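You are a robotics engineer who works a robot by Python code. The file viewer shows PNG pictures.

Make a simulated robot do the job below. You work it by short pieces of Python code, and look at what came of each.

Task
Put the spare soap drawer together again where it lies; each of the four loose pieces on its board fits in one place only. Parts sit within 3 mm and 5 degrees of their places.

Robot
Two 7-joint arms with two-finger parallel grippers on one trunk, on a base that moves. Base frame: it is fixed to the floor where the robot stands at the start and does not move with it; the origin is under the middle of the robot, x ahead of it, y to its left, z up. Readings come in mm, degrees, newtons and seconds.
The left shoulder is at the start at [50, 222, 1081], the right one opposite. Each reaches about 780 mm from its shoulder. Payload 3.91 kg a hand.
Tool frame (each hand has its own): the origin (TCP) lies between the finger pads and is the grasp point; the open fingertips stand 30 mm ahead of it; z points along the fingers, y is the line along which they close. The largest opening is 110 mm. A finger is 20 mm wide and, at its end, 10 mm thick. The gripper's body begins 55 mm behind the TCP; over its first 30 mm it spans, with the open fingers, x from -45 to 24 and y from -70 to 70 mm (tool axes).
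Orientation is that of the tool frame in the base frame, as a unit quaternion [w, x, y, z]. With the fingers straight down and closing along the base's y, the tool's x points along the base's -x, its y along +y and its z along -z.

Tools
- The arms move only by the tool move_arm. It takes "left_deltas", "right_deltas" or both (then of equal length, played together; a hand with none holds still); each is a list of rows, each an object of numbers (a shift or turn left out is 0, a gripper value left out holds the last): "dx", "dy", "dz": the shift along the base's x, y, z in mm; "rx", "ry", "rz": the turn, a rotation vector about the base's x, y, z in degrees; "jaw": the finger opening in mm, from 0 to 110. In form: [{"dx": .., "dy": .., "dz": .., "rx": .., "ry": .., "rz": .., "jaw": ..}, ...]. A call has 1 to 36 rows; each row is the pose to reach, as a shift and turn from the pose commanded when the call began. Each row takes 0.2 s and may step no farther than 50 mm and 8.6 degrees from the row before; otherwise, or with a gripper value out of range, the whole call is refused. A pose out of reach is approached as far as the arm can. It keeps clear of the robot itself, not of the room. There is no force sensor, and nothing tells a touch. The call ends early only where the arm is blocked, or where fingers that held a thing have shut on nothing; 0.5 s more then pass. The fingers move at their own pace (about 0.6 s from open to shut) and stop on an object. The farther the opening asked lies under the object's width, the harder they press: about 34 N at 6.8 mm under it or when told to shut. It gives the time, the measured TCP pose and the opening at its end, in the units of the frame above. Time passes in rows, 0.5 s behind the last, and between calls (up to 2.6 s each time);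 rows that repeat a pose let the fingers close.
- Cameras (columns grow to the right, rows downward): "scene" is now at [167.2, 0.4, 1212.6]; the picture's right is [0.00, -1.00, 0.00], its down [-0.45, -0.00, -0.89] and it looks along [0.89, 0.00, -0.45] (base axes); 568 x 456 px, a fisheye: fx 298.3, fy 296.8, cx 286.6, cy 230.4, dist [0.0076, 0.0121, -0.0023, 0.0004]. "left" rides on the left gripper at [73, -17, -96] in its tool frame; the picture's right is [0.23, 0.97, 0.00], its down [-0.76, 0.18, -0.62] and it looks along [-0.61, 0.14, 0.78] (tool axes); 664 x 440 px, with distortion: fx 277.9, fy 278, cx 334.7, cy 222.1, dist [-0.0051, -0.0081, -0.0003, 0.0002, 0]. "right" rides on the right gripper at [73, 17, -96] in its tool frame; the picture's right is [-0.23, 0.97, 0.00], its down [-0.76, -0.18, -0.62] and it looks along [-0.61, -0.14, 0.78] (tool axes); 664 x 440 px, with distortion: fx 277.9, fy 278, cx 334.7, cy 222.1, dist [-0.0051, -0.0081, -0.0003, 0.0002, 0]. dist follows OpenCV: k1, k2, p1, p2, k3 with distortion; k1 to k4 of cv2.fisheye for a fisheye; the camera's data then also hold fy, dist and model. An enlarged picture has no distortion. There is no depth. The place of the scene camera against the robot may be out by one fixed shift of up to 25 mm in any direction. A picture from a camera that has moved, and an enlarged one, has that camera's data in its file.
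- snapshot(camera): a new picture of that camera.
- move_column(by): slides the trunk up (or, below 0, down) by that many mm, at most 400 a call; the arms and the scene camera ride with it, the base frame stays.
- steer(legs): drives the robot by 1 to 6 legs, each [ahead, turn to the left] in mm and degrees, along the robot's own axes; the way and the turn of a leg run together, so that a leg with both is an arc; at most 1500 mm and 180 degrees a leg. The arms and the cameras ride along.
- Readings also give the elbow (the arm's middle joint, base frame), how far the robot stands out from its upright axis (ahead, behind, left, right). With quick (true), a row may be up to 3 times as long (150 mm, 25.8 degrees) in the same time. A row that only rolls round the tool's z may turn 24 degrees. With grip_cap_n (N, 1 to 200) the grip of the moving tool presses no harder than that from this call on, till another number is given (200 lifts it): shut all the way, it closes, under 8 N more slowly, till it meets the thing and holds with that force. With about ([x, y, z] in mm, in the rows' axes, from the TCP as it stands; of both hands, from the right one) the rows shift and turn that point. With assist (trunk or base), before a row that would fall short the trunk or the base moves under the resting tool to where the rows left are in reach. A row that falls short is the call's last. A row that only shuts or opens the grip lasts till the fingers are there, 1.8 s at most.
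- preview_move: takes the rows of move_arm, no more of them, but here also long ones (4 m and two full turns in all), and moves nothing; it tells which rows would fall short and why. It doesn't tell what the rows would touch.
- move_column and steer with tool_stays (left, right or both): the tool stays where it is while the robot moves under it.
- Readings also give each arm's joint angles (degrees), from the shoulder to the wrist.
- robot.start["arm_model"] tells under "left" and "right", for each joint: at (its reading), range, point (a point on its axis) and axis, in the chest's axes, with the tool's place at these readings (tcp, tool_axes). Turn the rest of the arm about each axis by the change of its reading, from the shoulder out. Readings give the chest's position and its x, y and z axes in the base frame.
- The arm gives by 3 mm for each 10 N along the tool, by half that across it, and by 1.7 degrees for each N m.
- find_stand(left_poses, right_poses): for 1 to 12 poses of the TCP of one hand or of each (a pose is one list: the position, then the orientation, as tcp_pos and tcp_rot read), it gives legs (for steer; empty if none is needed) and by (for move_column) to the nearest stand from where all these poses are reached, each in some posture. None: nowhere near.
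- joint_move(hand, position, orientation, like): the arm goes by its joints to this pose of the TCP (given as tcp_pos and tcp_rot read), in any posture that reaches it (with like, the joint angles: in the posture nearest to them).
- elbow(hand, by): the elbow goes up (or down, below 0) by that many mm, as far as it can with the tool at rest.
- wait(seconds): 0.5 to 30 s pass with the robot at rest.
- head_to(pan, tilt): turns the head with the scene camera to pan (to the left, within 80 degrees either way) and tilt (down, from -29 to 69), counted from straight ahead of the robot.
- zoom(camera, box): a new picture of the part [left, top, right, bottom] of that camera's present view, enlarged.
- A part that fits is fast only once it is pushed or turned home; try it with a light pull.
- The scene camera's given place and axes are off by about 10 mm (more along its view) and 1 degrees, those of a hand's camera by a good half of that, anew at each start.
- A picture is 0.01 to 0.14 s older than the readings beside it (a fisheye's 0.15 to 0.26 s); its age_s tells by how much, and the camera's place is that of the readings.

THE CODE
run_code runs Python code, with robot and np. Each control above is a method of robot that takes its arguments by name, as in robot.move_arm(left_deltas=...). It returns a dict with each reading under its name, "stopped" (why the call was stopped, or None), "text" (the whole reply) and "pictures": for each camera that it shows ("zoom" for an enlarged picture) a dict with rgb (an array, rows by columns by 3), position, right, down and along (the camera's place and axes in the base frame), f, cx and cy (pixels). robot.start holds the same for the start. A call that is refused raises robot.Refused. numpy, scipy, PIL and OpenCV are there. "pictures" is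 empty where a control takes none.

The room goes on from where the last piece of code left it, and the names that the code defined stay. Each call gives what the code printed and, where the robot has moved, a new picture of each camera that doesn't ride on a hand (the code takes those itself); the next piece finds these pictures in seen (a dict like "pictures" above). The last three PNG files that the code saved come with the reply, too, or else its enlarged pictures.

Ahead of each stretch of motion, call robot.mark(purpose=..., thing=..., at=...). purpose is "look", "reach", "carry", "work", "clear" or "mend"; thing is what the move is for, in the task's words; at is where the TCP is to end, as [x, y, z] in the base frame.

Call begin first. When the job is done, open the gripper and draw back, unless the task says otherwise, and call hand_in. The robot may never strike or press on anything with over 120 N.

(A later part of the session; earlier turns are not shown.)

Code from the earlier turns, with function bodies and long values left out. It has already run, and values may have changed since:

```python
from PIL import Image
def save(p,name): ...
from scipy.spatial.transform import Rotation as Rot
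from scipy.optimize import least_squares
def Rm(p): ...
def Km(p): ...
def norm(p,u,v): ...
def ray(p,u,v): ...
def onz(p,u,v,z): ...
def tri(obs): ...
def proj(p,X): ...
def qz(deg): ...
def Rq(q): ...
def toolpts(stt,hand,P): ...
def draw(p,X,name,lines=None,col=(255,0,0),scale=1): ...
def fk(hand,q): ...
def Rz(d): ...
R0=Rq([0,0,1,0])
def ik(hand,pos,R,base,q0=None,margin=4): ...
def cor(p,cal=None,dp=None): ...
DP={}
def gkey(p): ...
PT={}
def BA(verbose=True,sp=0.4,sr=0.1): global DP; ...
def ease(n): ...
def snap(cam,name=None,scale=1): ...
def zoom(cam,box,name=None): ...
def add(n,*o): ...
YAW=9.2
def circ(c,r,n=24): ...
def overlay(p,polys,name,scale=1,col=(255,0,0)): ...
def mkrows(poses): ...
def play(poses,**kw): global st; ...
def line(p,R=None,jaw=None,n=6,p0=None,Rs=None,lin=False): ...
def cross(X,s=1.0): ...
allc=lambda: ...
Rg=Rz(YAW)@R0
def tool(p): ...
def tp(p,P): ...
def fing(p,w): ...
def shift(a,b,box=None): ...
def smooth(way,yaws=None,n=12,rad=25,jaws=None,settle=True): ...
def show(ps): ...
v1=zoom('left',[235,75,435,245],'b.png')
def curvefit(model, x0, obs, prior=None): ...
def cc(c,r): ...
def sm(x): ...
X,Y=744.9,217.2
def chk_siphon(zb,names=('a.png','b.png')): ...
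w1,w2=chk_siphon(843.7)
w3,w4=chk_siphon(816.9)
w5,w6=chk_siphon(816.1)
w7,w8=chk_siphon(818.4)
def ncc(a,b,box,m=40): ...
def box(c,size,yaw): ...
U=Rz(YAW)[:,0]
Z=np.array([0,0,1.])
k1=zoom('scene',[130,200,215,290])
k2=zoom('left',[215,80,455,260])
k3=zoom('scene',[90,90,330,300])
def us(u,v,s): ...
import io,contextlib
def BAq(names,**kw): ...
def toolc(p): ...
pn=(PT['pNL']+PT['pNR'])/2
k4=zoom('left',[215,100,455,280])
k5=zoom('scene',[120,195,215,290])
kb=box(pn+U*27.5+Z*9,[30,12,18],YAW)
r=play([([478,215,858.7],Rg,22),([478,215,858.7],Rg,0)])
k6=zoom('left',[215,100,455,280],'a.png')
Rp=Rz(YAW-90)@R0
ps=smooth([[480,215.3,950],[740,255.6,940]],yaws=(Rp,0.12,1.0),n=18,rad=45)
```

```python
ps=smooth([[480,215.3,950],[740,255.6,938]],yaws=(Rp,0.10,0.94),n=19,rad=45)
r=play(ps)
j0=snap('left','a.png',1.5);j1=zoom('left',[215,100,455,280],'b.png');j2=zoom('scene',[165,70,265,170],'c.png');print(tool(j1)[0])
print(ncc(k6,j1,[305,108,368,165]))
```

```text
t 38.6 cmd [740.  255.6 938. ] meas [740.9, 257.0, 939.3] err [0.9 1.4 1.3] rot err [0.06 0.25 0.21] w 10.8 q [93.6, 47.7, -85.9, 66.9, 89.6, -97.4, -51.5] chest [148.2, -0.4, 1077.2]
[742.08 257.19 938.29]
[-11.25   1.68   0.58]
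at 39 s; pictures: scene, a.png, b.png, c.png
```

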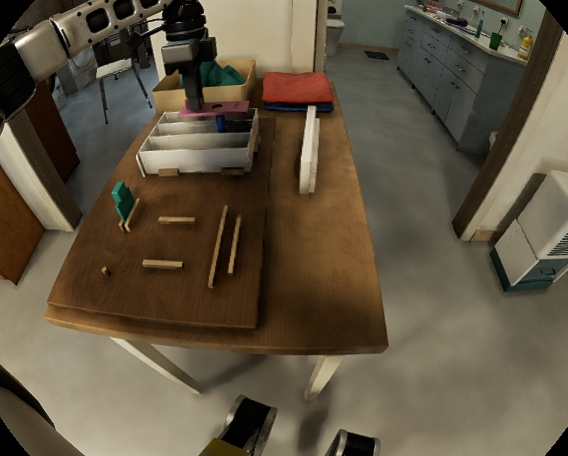

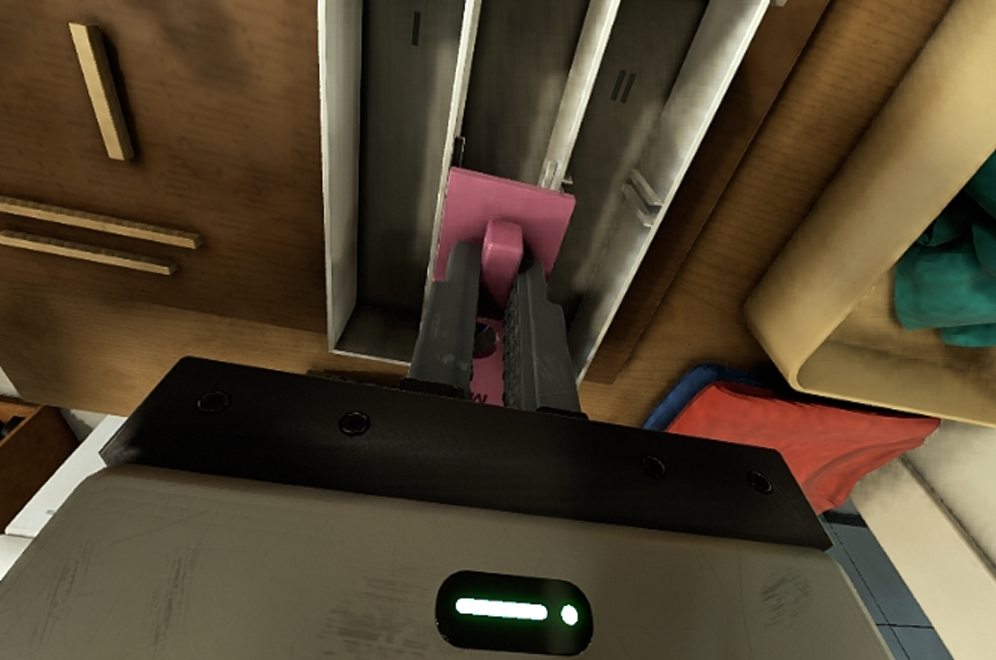

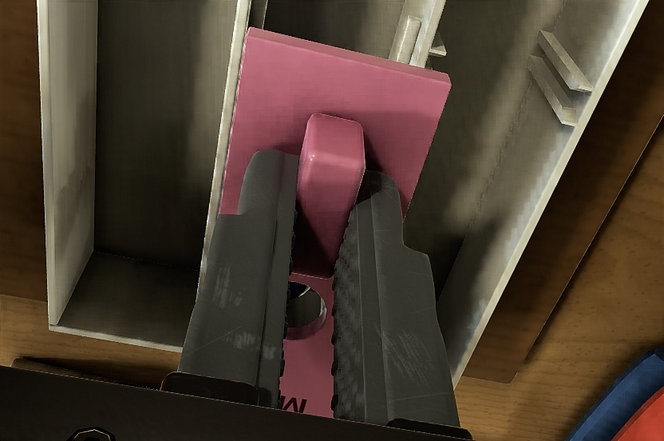

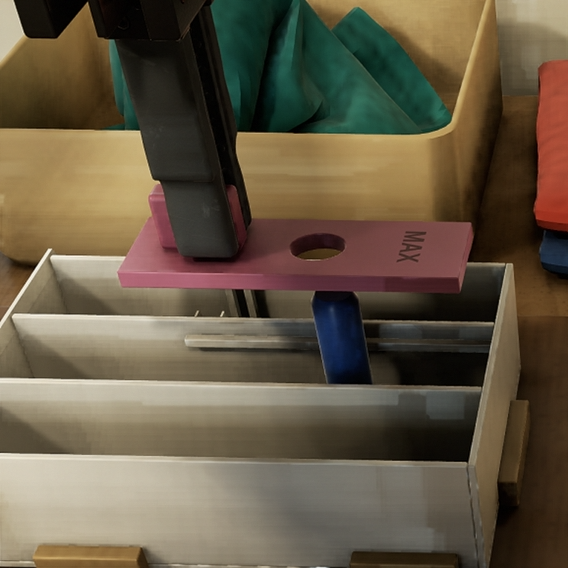

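```python
def localize(obs,sp=1.0,sr=0.1):
    # obs: (picture,u,v,point name or xyz) all from one camera pose
    k=gkey(obs[0][0])
    def f(d):
        r=[(proj(cor(p,dp=d),PT[n] if isinstance(n,str) else n)[0]-[u,v])/1.2 for p,u,v,n in obs]
        return np.r_[np.ravel(r),d[:3]/sp,d[3:]/sr]
    s=least_squares(f,np.zeros(6),loss='soft_l1',f_scale=2);DP[k]=s.x;print('loc',k[0],s.x,'res',(s.fun[:-6]*1.2).round(1))
def fitpose(obs,t0,R0_,sr=3.0):
    def f(x):
        R=Rot.from_rotvec(np.radians(x[3:])).as_matrix()@R0_
        return np.r_[np.ravel([proj(cor(p),x[:3]+R@np.array(m,float))[0]-[u,v] for p,u,v,m in obs]),x[3:]/sr]
    s=least_squares(f,np.r_[t0,0,0,0]);print('pose',s.x,'sd',np.sqrt(np.diag(np.linalg.inv(s.jac.T@s.jac))),'res',s.fun.round(1))
    return s.x[:3],Rot.from_rotvec(np.radians(s.x[3:])).as_matrix()@R0_
PM={n:Rz(-YAW)@(PT[n]-PT['hole']) for n in ('pNL','pNR','pFL','pFR','hole')};print(PM)
DM={n:Rz(-YAW)@(PT[n]-PT['stem']) for n in PT if n[0] in 'wrl'}
for n in DM: print(n,DM[n])
localize([(j1,52,325,'w0R'),(j1,591,91,'ribFL'),(j1,573,126,'ribFR')])
localize([(j2,51,256,'w3F'),(j2,12,314,'w2F'),(j2,505,264,'w3R'),(j2,493,323,'w2R'),(j2,482,388,'w1R'),(j2,469,462,'w0R')])
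t,R=fitpose([(j1,247,35,PM['pNR']),(j1,451,83,PM['pNL']),(j2,118,273,PM['pNR']),(j2,461,279,PM['pFR']),(j2,471,222,PM['pFL']),(j2,317,246,PM['hole'])],[746,218,905],Rz(YAW-90))
print('hole - stem',t-PT['stem'])
def plate(t,R): return [np.array([t+R@PM[n] for n in ('pNL','pNR','pFR','pFL')]),circ([0,0,0],10.5)@R.T+t]
def walls(): return [np.array([PT['w%dF'%i]+(PT['w%dR'%i]-PT['w%dF'%i])*s for s in (0,.25,.5,.75,1,.75,.5,.25)]) for i in range(4)]
sip=[circ([PT['stem'][0],PT['stem'][1],888.3],6.9),circ([PT['stem'][0],PT['stem'][1],884],9)]
overlay(j1,plate(t,R)+walls()+sip,'a.png',scale=1.5);overlay(j2,plate(t,R)+walls()+sip,'b.png',scale=1.5);
```

```text
{'pNL': array([-68.87,  21.4 ,  -0.11]), 'pNR': array([-68.78, -21.9 ,  -0.06]), 'pFL': array([54.89, 21.47, -0.07]), 'pFR': array([ 54.95, -21.67,   0.03]), 'hole': array([0., 0., 0.])}
w0F [-73.31 139.6    9.71]
w1F [-23.79 139.8    9.65]
w0R [-73.07 -57.14   9.66]
w1R [-23.67 -56.61   9.63]
w2F [ 24.09 139.74   9.72]
w3F [ 73.8  139.73   9.73]
ribFL [71.73 65.36  9.86]
ribFR [71.48 54.79 10.17]
w2R [ 24.34 -56.64   9.81]
w3R [ 73.93 -56.82   9.69]
ribNL [29.73 65.2  10.41]
ribNR [29.79 54.74 10.36]
ledgeE [19.57 69.95  2.88]
loc left [-0.38  0.86  0.1  -0.    0.03  0.05] res [ 0.1  0.9 -0.1 -0.8  0.  -0.1]
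loc scene [-0.36  0.3  -0.15 -0.    0.01  0.01] res [-0.3 -0.2  0.3  0.5  0.5 -0.2  0.7 -0.3 -0.7 -0.4 -0.6  0.7]
pose [748.46 221.52 904.13   0.54  -0.93   0.58] sd [0.39 0.18 0.23 0.36 0.57 0.35] res [-0.9 -0.   0.9 -0.1 -0.  -0.1 -1.1 -0.1  0.4 -0.3  1.4  0.5  0.2 -0.3  0.2]
hole - stem [ 2.28  3.65 50.48]
at 39 s; pictures: a.png, b.png
```

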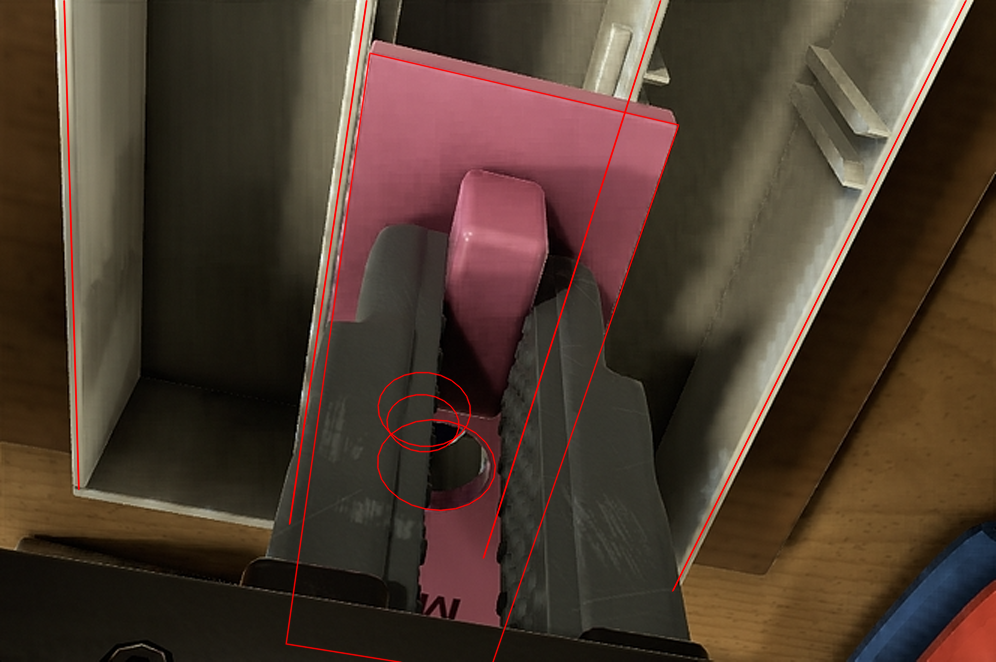

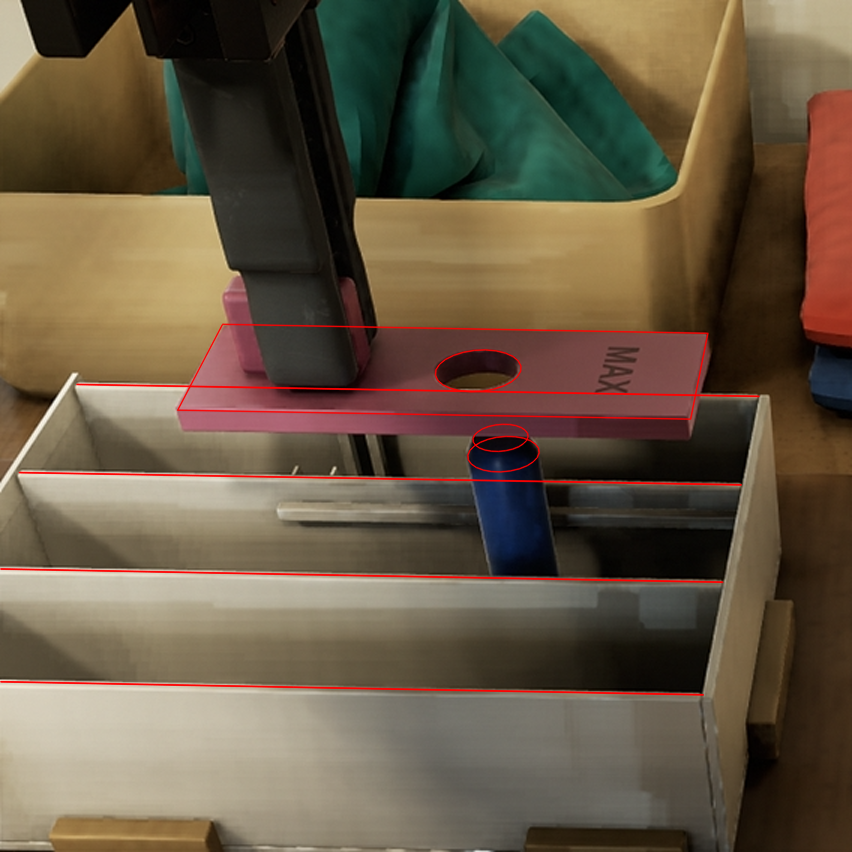

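```python
Rp=Rz(YAW-90.35)@R0
X,Y=738.1,252.5
r=play([([738.9,253.8,936],Rp,None)]+[([X,Y,z],Rp,None) for z in (932,927,921,914,909,907,906.7)])
j3=zoom('left',[215,80,455,280]);j4=zoom('scene',[165,70,265,170]);print(tool(j3)[0])
save(j3,'a.png');save(j4,'b.png')
```

```text
t 40.3 cmd [738.1 252.5 906.7] meas [738.8, 252.4, 908.5] err [ 0.7 -0.1  1.8] rot err [0.15 0.17 0.07] w 10.8 q [90.2, 48.2, -86.0, 69.0, 88.6, -94.0, -50.5] chest [148.3, -0.3, 1077.2]
[740.34 252.58 907.27]
at 40 s; pictures: scene, a.png, b.png
```

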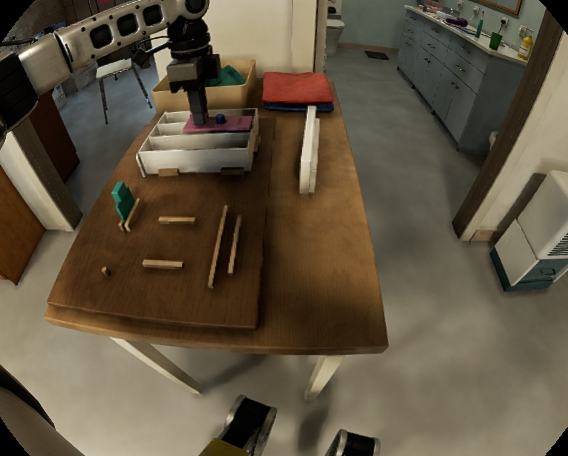

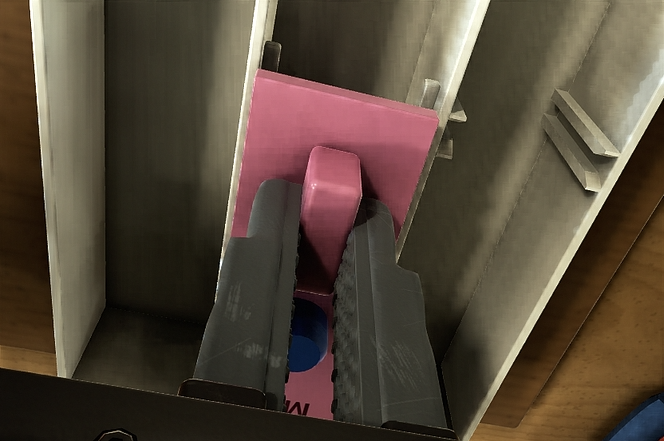

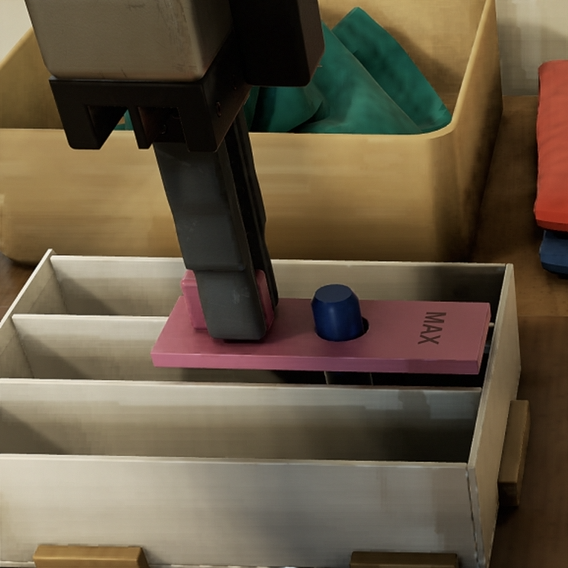

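```python
localize([(j3,617,156,'ribFL'),(j3,596,192,'ribFR'),(j3,465,122,'ribNL'),(j3,451,159,'ribNR')])
localize([(j4,51,256.5,'w3F'),(j4,12,314.5,'w2F'),(j4,505,264.5,'w3R'),(j4,493,323.5,'w2R'),(j4,482,388.5,'w1R'),(j4,469,462.5,'w0R')]);print(ncc(j2,j4,[440,420,540,520]))
t,R=fitpose([(j3,255,76,PM['pNR']),(j3,438,119,PM['pNL']),(j4,151,352,PM['pNR']),(j4,481,361,PM['pFR']),(j4,490,303,PM['pFL'])],[746,218,873],Rz(YAW-90))
print('hole - stem',t-PT['stem'])
for n in PM: print(n,Rz(-YAW)@(t+R@PM[n]-PT['stem']))
overlay(j3,plate(t,R)+plate(t-[0,0,t[2]-863.4],R)+walls()+sip,'a.png',scale=1.5);overlay(j4,plate(t,R)+walls()+sip,'b.png',scale=1.5);
```

```text
loc left [-0.81  0.91  0.5   0.02  0.01  0.03] res [ 0.5 -0.5  1.1 -0.2 -0.8 -0.4 -0.9  0.9]
loc scene [-0.29  0.2  -0.06 -0.   -0.    0.  ] res [-0.4 -0.3  0.3  0.5  0.5 -0.3  0.7 -0.3 -0.6 -0.4 -0.5  0.7]
[-0.2   0.64  0.99]
pose [746.23 216.74 873.76   0.4    0.11   0.27] sd [0.43 0.21 0.29 0.4  0.62 0.38] res [-1.   2.2  1.5  0.1  0.1  1.9 -2.7 -0.2 -0.8  0.5  0.1  0.   0.1]
hole - stem [ 0.05 -1.13 20.11]
pNL [20.95 67.85 20.49]
pNR [-22.35  67.56  20.57]
pFL [ 21.59 -55.91  19.63]
pFR [-21.55 -56.17  19.76]
hole [-0.13 -1.12 20.11]
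at 40 s; pictures: a.png, b.png
```

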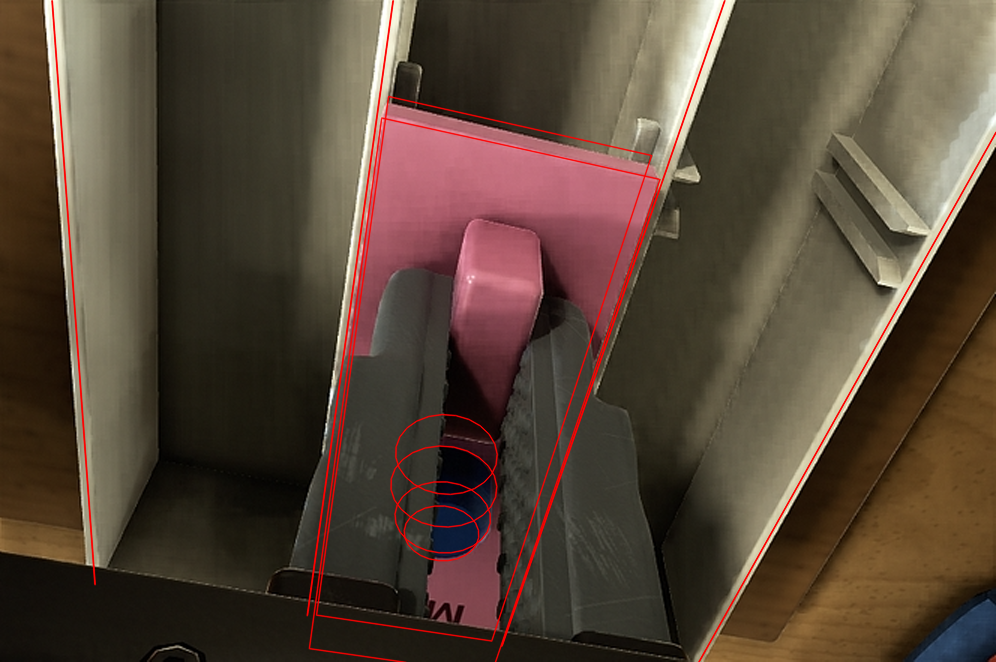

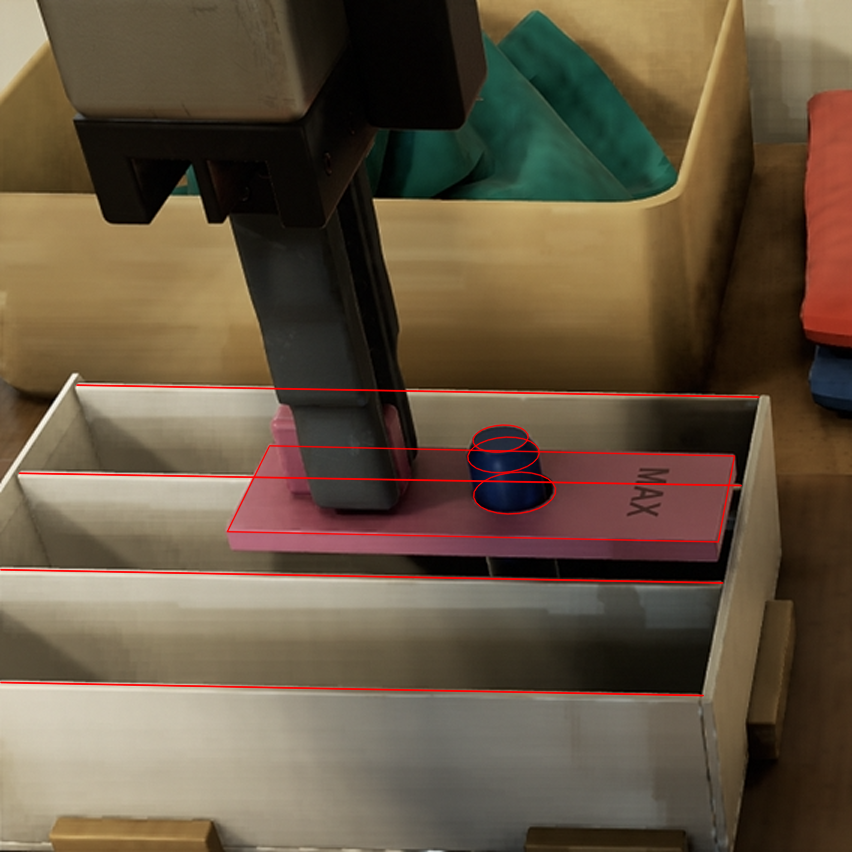

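```python
Rp=Rz(YAW-90.5)@R0
X,Y=738.5,253.5
r=play([([X,Y,z],Rp,None) for z in (905.5,903,900,897.5,895.8,895.5)])
j5=zoom('left',[215,80,455,280],'a.png');j6=zoom('scene',[165,70,265,170],'b.png');print(tool(j5)[0])
```

```text
t 41.6 cmd [738.5 253.5 895.5] meas [739.4, 254.6, 903.0] err [0.9 1.1 7.5] rot err [-0.02  0.32  0.22] w 10.8 q [89.3, 48.4, -85.9, 68.6, 88.4, -93.4, -51.0] chest [147.5, 0.0, 1077.2]
[739.07 254.5  902.94]
at 42 s; pictures: scene, a.png, b.png
```

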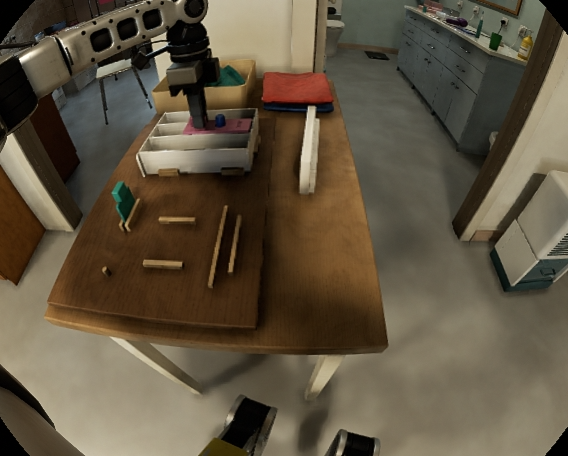

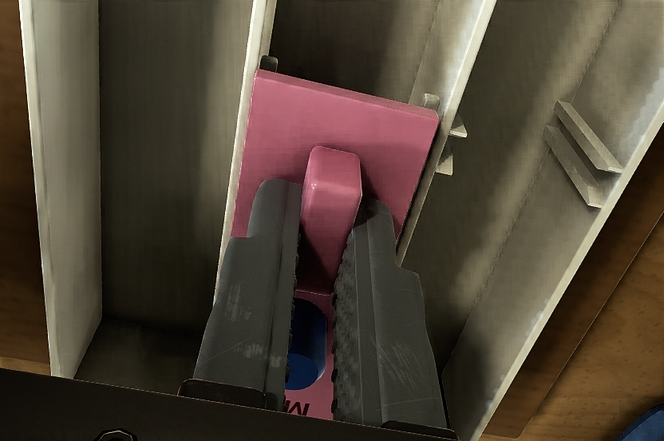

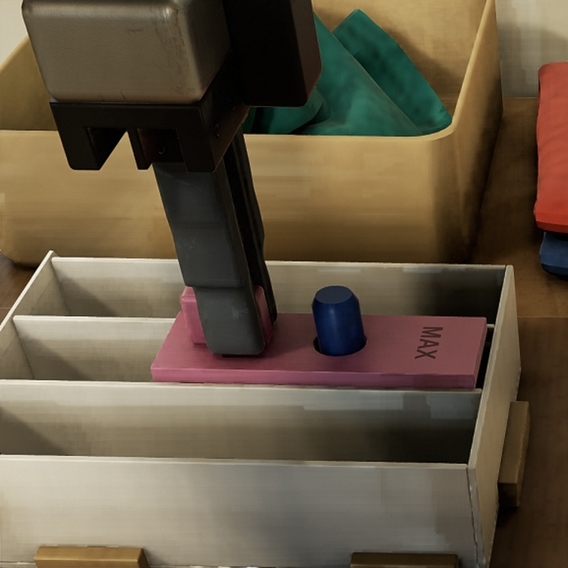

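```python
j7=zoom('left',[280,90,405,175],'a.png');j8=zoom('scene',[212,105,262,155]);j9=zoom('scene',[175,105,225,155])
Image.fromarray(np.hstack([j9['rgb'],j8['rgb']])).save('b.png')
localize([(j5,622,172,'ribFL'),(j5,600,208,'ribFR'),(j5,466,138,'ribNL'),(j5,451,175,'ribNR')])
dd=ncc(j2,j6,[440,420,540,520]);print(dd)
localize([(j6,u+dd[0],v+dd[1],n) for u,v,n in [(51,256,'w3F'),(12,314,'w2F'),(505,264,'w3R'),(493,323,'w2R'),(482,388,'w1R'),(469,462,'w0R')]])
t,R=fitpose([(j5,255,76,PM['pNR']),(j5,439,119,PM['pNL']),(j6,151,367,PM['pNR']),(j6,476,375,PM['pFR']),(j6,486,318,PM['pFL'])],[746,218,868],Rz(YAW-90))
for n in PM: print(n,Rz(-YAW)@(t+R@PM[n]-PT['stem']))
overlay(j7,plate(t,R)+walls(),'c.png',scale=1.5);
```

```text
loc left [-0.03  0.98 -0.14  0.02  0.01  0.03] res [-0.4 -0.4  0.7 -0.1 -0.4 -0.4  0.2  0.8]
[-0.11  1.65  0.99]
loc scene [ 0.08  0.46 -0.29 -0.02  0.01 -0.  ] res [ 0.  -0.1  0.7  0.5  0.3 -0.1  0.5 -0.3 -0.9 -0.5 -0.8  0.4]
pose [745.76 218.56 868.22   0.29   0.32   0.19] sd [0.43 0.21 0.3  0.41 0.63 0.38] res [-0.1  1.9  0.5 -0.1 -0.7  1.5 -1.7  0.1 -0.6  0.1  0.1  0.1  0.1]
pNL [20.87 69.68 14.76]
pNR [-22.43  69.46  15.02]
pFL [ 21.34 -54.07  14.08]
pFR [-21.8  -54.27  14.38]
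hole [-0.3   0.74 14.57]
at 42 s; pictures: a.png, b.png, c.png
```

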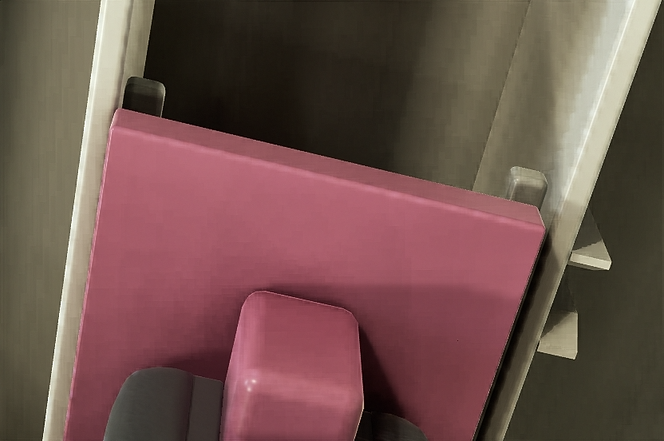

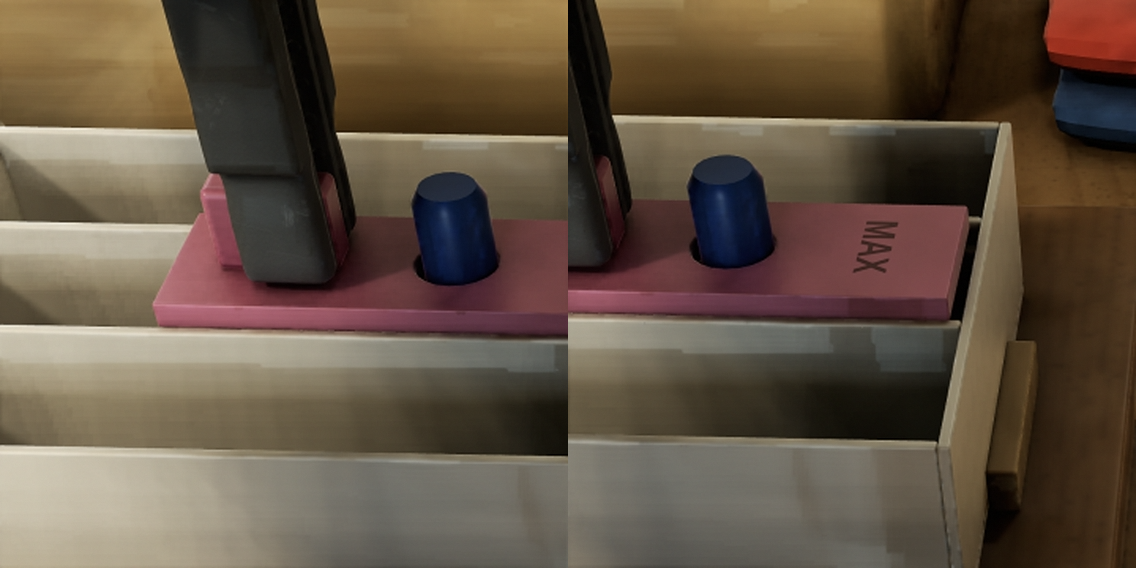

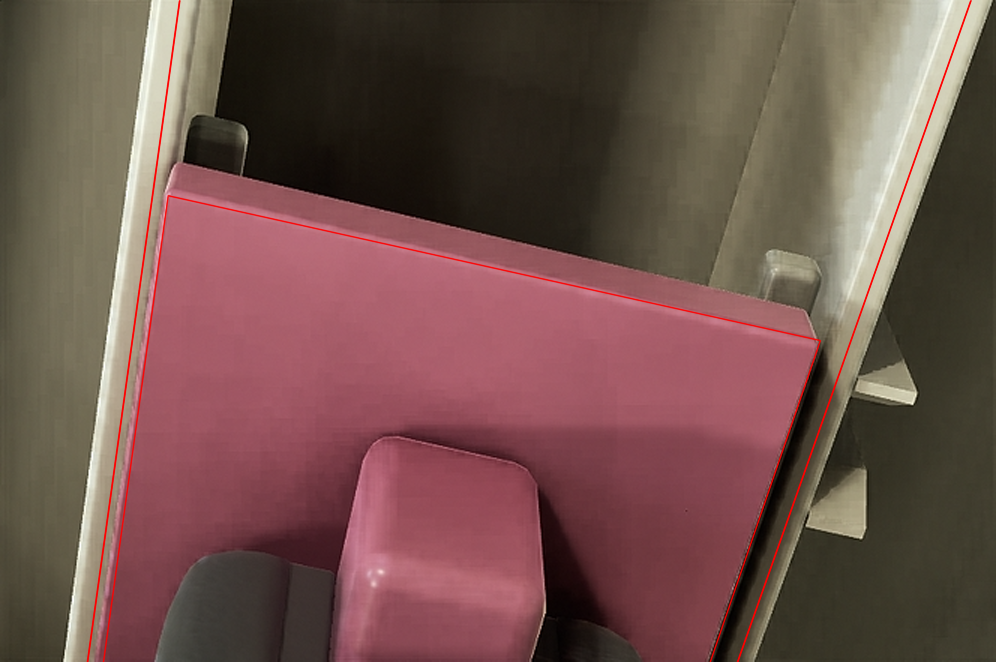

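```python
def rerr(p,Rc): return Rz(-YAW)@np.degrees(Rot.from_matrix(tool(p)[1]@Rc.T).as_rotvec())
for n,p,Rc in [('v1',v1,Rg),('w1',w1,Rg),('w3',w3,Rg),('w5',w5,Rg),('w7',w7,Rg),('k2',k2,Rg),('k6',k6,Rg),('j1',j1,Rz(YAW-90)@R0),('j3',j3,Rz(YAW-90.35)@R0),('j5',j5,Rp)]: print(n,rerr(p,Rc))
ja=zoom('left',[285,100,325,190]);jb=zoom('left',[355,115,400,190]);jc=zoom('left',[285,98,325,128]);jd=zoom('left',[362,115,402,145])
print(jc['f'],jc['rgb'].shape)
save(ja,'a.png');save(jc,'b.png');save(jd,'c.png')
```

```text
v1 [-0.04  0.21 -0.05]
w1 [-0.09  0.16  0.04]
w3 [-0.    0.02  0.02]
w5 [-0.   -0.    0.05]
w7 [-0.16  0.14 -0.01]
k2 [0.03 0.12 0.05]
k6 [-0.09 -0.04 -0.02]
j1 [0.22 0.09 0.32]
j3 [0.15 0.14 0.11]
j5 [0.06 0.27 0.27]
4059.0 (441, 664, 3)
at 42 s; pictures: a.png, b.png, c.png
```

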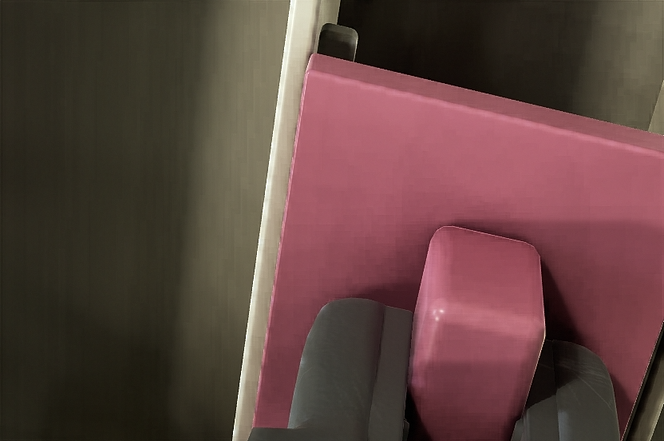

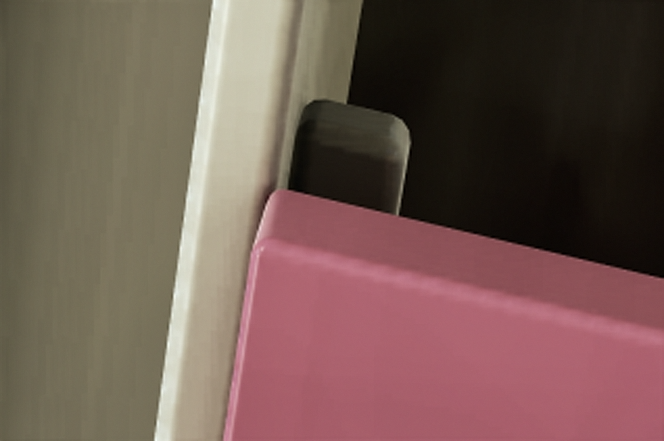

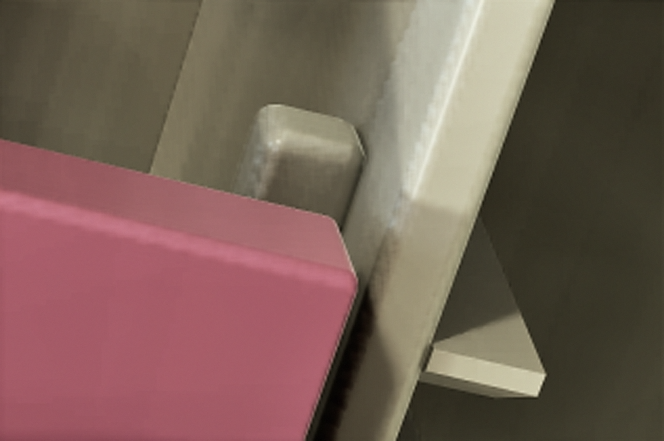

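```python
Rp=Rz(YAW-90.7)@R0
X,Y=739.6,253.4
robot.mark(purpose='mend',thing='pink MAX plate caught on the compartment rim',at=[X,Y,896])
r=play([([738.7,253.5,901.5],Rp,None),([X,Y,902.7],Rp,None)]+[([X,Y,z],Rp,None) for z in (902,900,898,896.3,896)])
j10=zoom('left',[280,90,405,175],'a.png');j11=zoom('scene',[165,70,265,170],'b.png');print(tool(j10)[0],rerr(j10,Rp))
```

```text
t 43.1 cmd [739.6 253.4 896. ] meas [739.2, 253.8, 902.9] err [-0.4  0.4  6.9] rot err [-0.2   0.47 -0.06] w 10.8 q [89.2, 48.1, -85.6, 68.0, 88.5, -93.6, -51.9] chest [147.5, 0.1, 1077.2]
[739.85 253.81 903.11] [-0.11  0.46 -0.06]
at 43 s; pictures: scene, a.png, b.png
```

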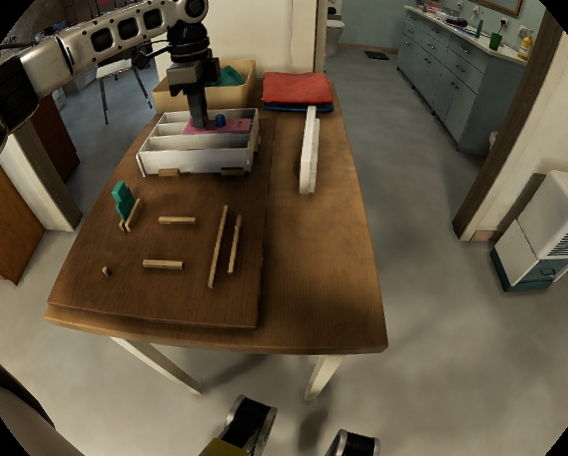

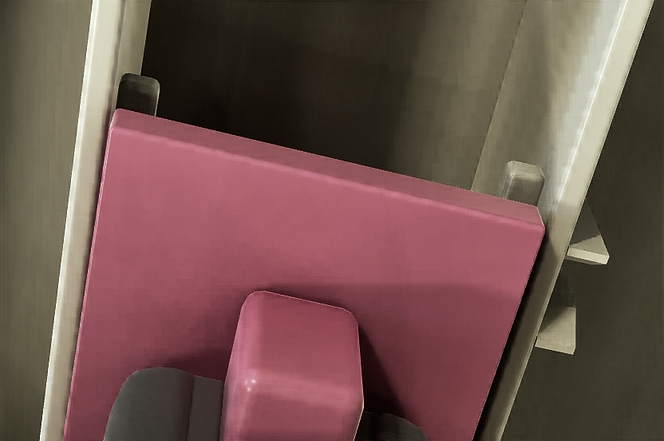

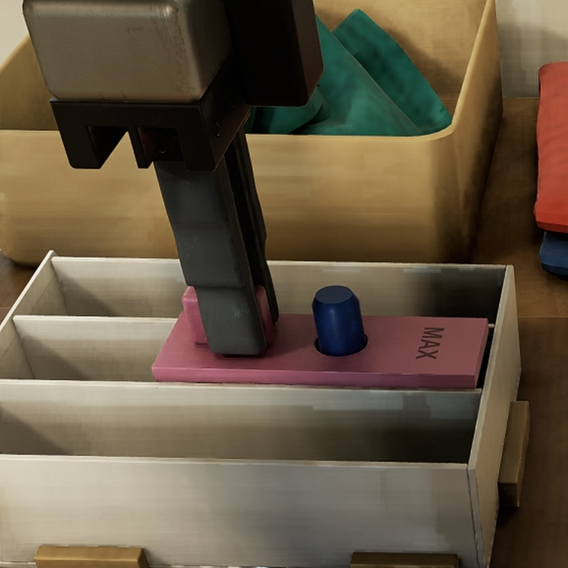

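```python
jc1=zoom('left',[285,98,325,128]);jd1=zoom('left',[362,115,402,145])
X,Y=740.3,253.6
robot.mark(purpose='mend',thing='pink MAX plate caught on the compartment rim',at=[X,Y,904.5])
r=play([([739.6,253.4,902],Rp,None),([740,253.5,904.5],Rp,None),([X,Y,904.6],Rp,None),([X,Y,904.5],Rp,None)])
jc2=zoom('left',[285,98,325,128]);jd2=zoom('left',[362,115,402,145]);print(tool(jc2)[0],rerr(jc2,Rp))
Image.fromarray(np.vstack([np.hstack([jc1['rgb'],jd1['rgb']]),np.hstack([jc2['rgb'],jd2['rgb']])])).save('a.png')
j12=zoom('left',[270,95,410,195],'b.png');j13=zoom('scene',[175,85,262,165],'c.png')
```

```text
t 44.0 cmd [740.3 253.6 904.5] meas [740.0, 253.5, 904.5] err [-0.3 -0.1  0. ] rot err [-0.01  0.16 -0.15] w 10.8 q [89.4, 48.1, -85.5, 68.4, 88.2, -93.9, -51.6] chest [146.9, -0.2, 1077.7]
[741.02 253.62 904.84] [-0.    0.24 -0.12]
at 44 s; pictures: scene, a.png, b.png, c.png
```

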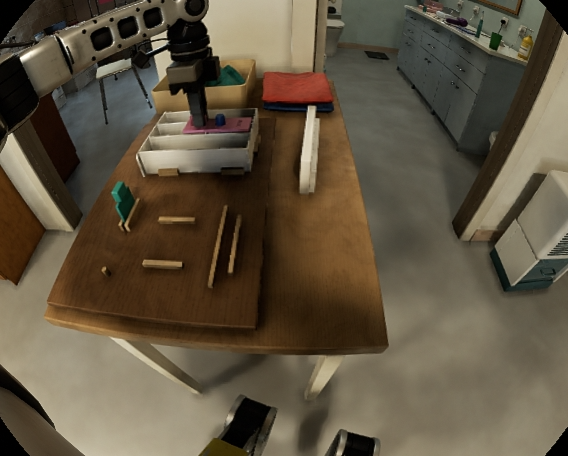

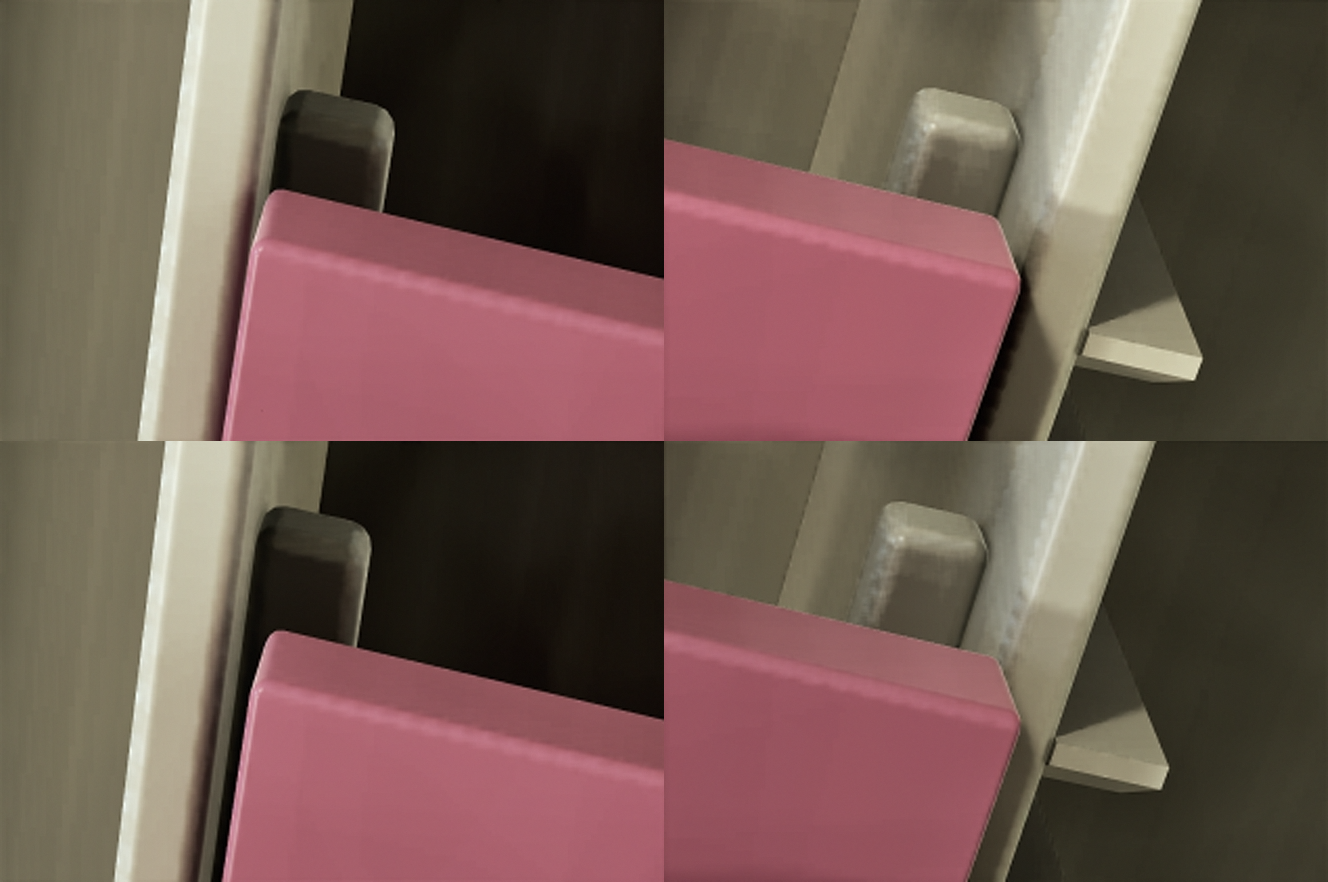

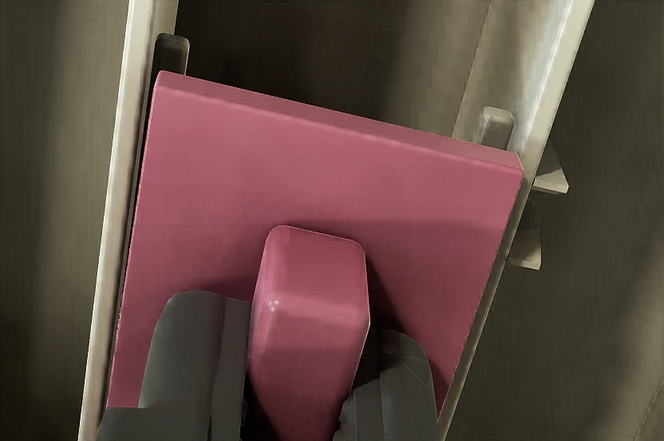

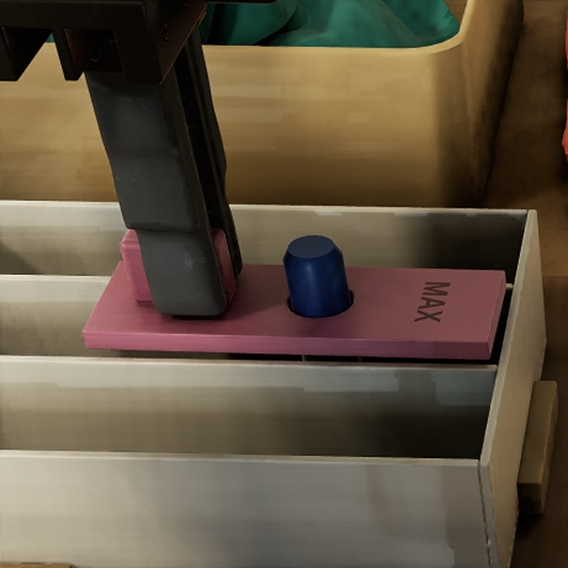

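```python
from scipy.ndimage import map_coordinates,gaussian_filter
def edge(p,a,b,w=5,n=30,chan=None,sign=0):
    im=p['rgb'].astype(float);g=im.mean(2) if chan is None else im@np.array(chan,float);g=gaussian_filter(g,0.8)
    a=np.array(a,float);b=np.array(b,float);d=(b-a)/np.linalg.norm(b-a);nr=np.array([-d[1],d[0]]);out=[]
    s=np.arange(-w,w+.01,0.25)
    for t in np.linspace(0,1,n):
        c=a+(b-a)*t
        pr=np.mean([map_coordinates(g,[(c+d*k)[1]+s*nr[1],(c+d*k)[0]+s*nr[0]],order=3,mode='nearest') for k in (-2,0,2)],0)
        gr=np.gradient(pr);gr=np.abs(gr) if sign==0 else gr*sign
        out.append(c+nr*s[gr.argmax()])
    return np.array(out)
def edge_on(p,uv,z,org=None,yaw=None):
    q=cor(p);org=PT['stem'] if org is None else org
    P=np.array([Rz(-(YAW if yaw is None else yaw))@(onz(q,u,v,z)-org) for u,v in uv])[:,:2]
    ax=0 if np.ptp(P[:,0])>np.ptp(P[:,1]) else 1
    keep=np.ones(len(P),bool)
    for _ in range(3):
        c=np.polyfit(P[keep,ax],P[keep,1-ax],1);e=P[:,1-ax]-np.polyval(c,P[:,ax]);keep=np.abs(e)<max(2*e[keep].std(),0.03)
    ang=np.degrees(np.arctan(c[0]))*(1 if ax==0 else -1)
    print('along','uv'[ax],'range',P[:,ax].min().round(1),P[:,ax].max().round(1),'pos',np.polyval(c,[P[:,ax].min(),P[:,ax].max()]),'yaw',round(ang,2),'sd',e[keep].std().round(3),keep.sum())
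    return P
PK=[1,-1,0]
print('near wall outer');edge_on(j12,edge(j12,(126,5),(77,435)),863.3)
print('far wall outer');edge_on(j12,edge(j12,(592,5),(445,435)),863.3)
zt=870
print('plate near');edge_on(j12,edge(j12,(150,105),(106,400),chan=PK),zt)
print('plate far');edge_on(j12,edge(j12,(520,190),(440,415),chan=PK),zt)
print('plate end');edge_on(j12,edge(j12,(170,73),(510,151),chan=PK),zt-6)
print('scene w1 top');edge_on(j13,edge(j13,(220,359),(490,365),w=3),863.3)
print('scene plate bottom');edge_on(j13,edge(j13,(92,349),(483,359),chan=PK),zt-6)
print('scene plate far');edge_on(j13,edge(j13,(355,267),(500,270),chan=PK),zt)
print('k6 end');edge_on(k6,edge(k6,(256,28),(443,72),chan=PK),821.5);print('k4 end');edge_on(k4,edge(k4,(252,27),(440,70),chan=PK),821.5);
```

```text
near wall outer
along v range 14.4 73.4 pos [-25.34 -25.17] yaw -0.16 sd 0.012 30
far wall outer
along v range 25.6 84.5 pos [25.86 25.93] yaw -0.07 sd 0.012 27
plate near
along v range 25.4 65.2 pos [-21.51 -20.88] yaw -0.9 sd 0.017 30
plate far
along v range 32.8 64.7 pos [22.36 22.82] yaw -0.83 sd 0.012 26
plate end
along u range -19.5 21.9 pos [67.45 66.83] yaw -0.86 sd 0.009 30
scene w1 top
along v range -54.6 28.2 pos [-23.33 -23.34] yaw 0.01 sd 0.042 24
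scene plate bottom
along v range -52.4 68.3 pos [-21.89 -19.79] yaw -0.99 sd 0.076 28
scene plate far
along v range -53.7 -7.1 pos [20.85 21.47] yaw -0.76 sd 0.052 29
k6 end
along v range 18.8 59.3 pos [-297.1  -296.81] yaw -0.41 sd 0.016 30
k4 end
along v range 19.2 60.2 pos [-297.47 -297.44] yaw -0.05 sd 0.016 29
at 44 s; pictures: none, as the robot has not moved
```

```python
Rp=Rz(YAW-89.97)@R0
X,Y=740.1,254.0
robot.mark(purpose='carry',thing='pink MAX plate onto its ledges',at=[X,Y,896])
r=play([([X,Y,z],Rp,None) for z in (904.5,903.8,902.3,900,897.8,896.3,896)])
j14=zoom('left',[270,95,410,195],'a.png');j15=zoom('scene',[175,85,262,165],'b.png');print(tool(j14)[0],rerr(j14,Rp))
```

```text
t 45.6 cmd [740.1 254.  896. ] meas [740.8, 252.4, 897.7] err [ 0.7 -1.6  1.7] rot err [-0.01  0.16 -0.06] w 10.8 q [88.5, 48.1, -85.5, 68.4, 87.9, -92.9, -50.7] chest [146.7, -0.3, 1077.8]
[740.13 252.28 896.48] [ 0.07  0.1  -0.02]
at 46 s; pictures: scene, a.png, b.png
```

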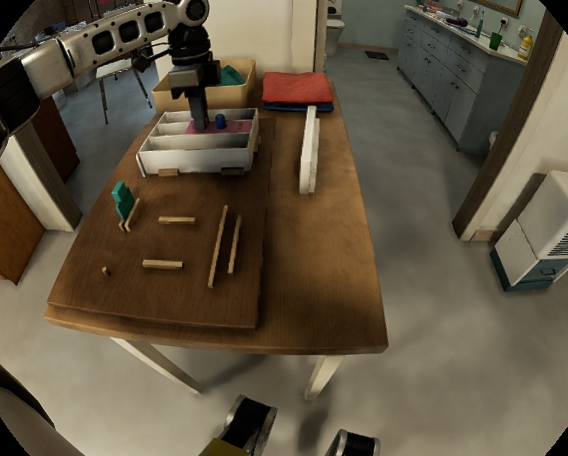

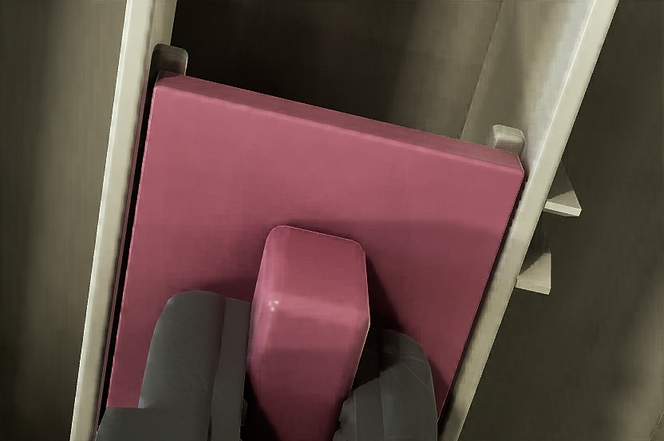

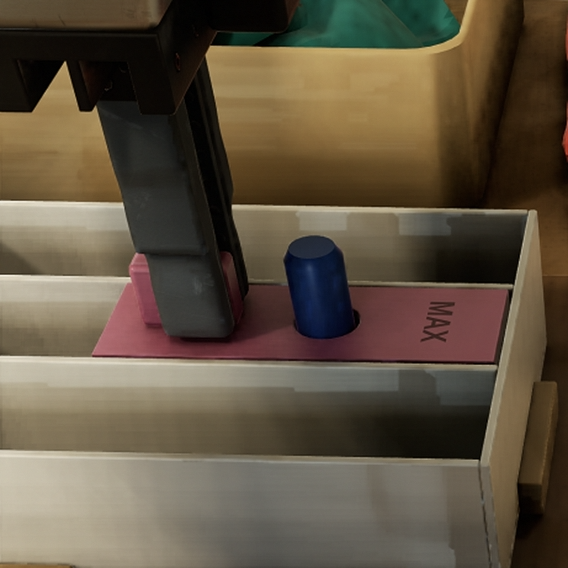

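```python
X,Y=740.0,254.6
robot.mark(purpose='work',thing='press the pink MAX plate home',at=[X,Y,888])
r=play([([X,Y,z],Rp,None) for z in (895.5,893,890.5,888.6,888)])
j16=zoom('left',[270,95,410,195],'a.png');j17=zoom('scene',[175,85,262,165],'b.png');print(tool(j16)[0],rerr(j16,Rp))
print('hand: drawer',ncc(j14,j16,[520,165,595,300]),'plate',ncc(j14,j16,[250,215,380,330]))
print('scene: drawer',ncc(j15,j17,[450,420,540,510]),'plate',ncc(j15,j17,[410,295,465,348],10))
```

```text
t 46.7 cmd [740.  254.6 888. ] meas [740.6, 252.6, 897.5] err [ 0.6 -2.   9.5] rot err [ 0.1  -0.24 -0.06] w 10.8 q [88.3, 48.2, -85.3, 68.5, 87.6, -92.6, -50.8] chest [147.9, -0.3, 1077.4]
[741.31 253.27 895.68] [ 0.16 -0.25  0.08]
hand: drawer [-1.04  2.04  0.99] plate [ 0.01 -0.    1.  ]
scene: drawer [-0.24  1.2   0.99] plate [-0.52  2.7   0.94]
at 47 s; pictures: scene, a.png, b.png
```

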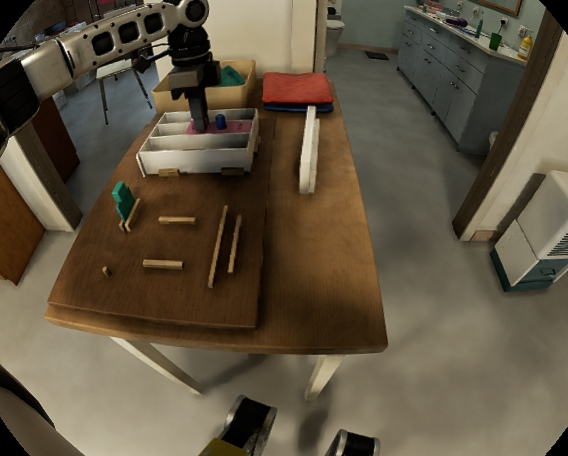

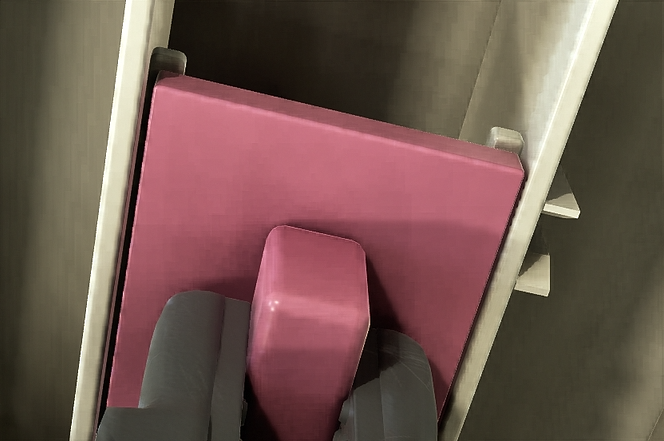

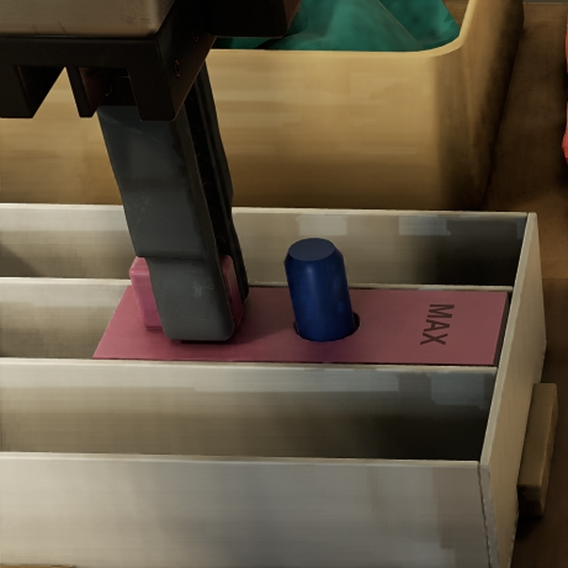

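```python
robot.mark(purpose='work',thing='light pull on the pink MAX plate to check it holds',at=[X,Y,899])
r=play([([X,Y,z],Rp,None) for z in (892,896,898.2,898.9,899)])
j18=zoom('left',[270,95,410,195],'a.png');j19=zoom('scene',[175,85,262,165],'b.png');print(tool(j18)[0],rerr(j18,Rp))
print('hand: drawer',ncc(j16,j18,[520,165,595,300]),'plate',ncc(j16,j18,[250,215,380,330]))
print('scene: drawer',ncc(j17,j19,[470,430,505,490]),ncc(j17,j19,[500,200,545,235],8),'plate',ncc(j17,j19,[410,295,465,348],10),'tub',ncc(j17,j19,[400,5,500,70],10))
```

```text
t 47.8 cmd [740.  254.6 899. ] meas [738.5, 253.4, 899.0] err [-1.5 -1.2  0. ] rot err [ 0.09 -0.07 -0.15] w 10.8 q [88.5, 48.5, -85.1, 68.8, 87.7, -93.3, -50.7] chest [148.8, -0.4, 1077.4]
[739.67 253.86 899.31] [-0.02  0.07  0.03]
hand: drawer [-0.07  6.62  0.93] plate [0.   0.02 0.99]
scene: drawer [-0.21 -2.52  0.98] [-0.07 -3.54  0.98] plate [-5.63 -6.38  0.93] tub [ 0.02 -3.95  1.  ]
at 48 s; pictures: scene, a.png, b.png
```

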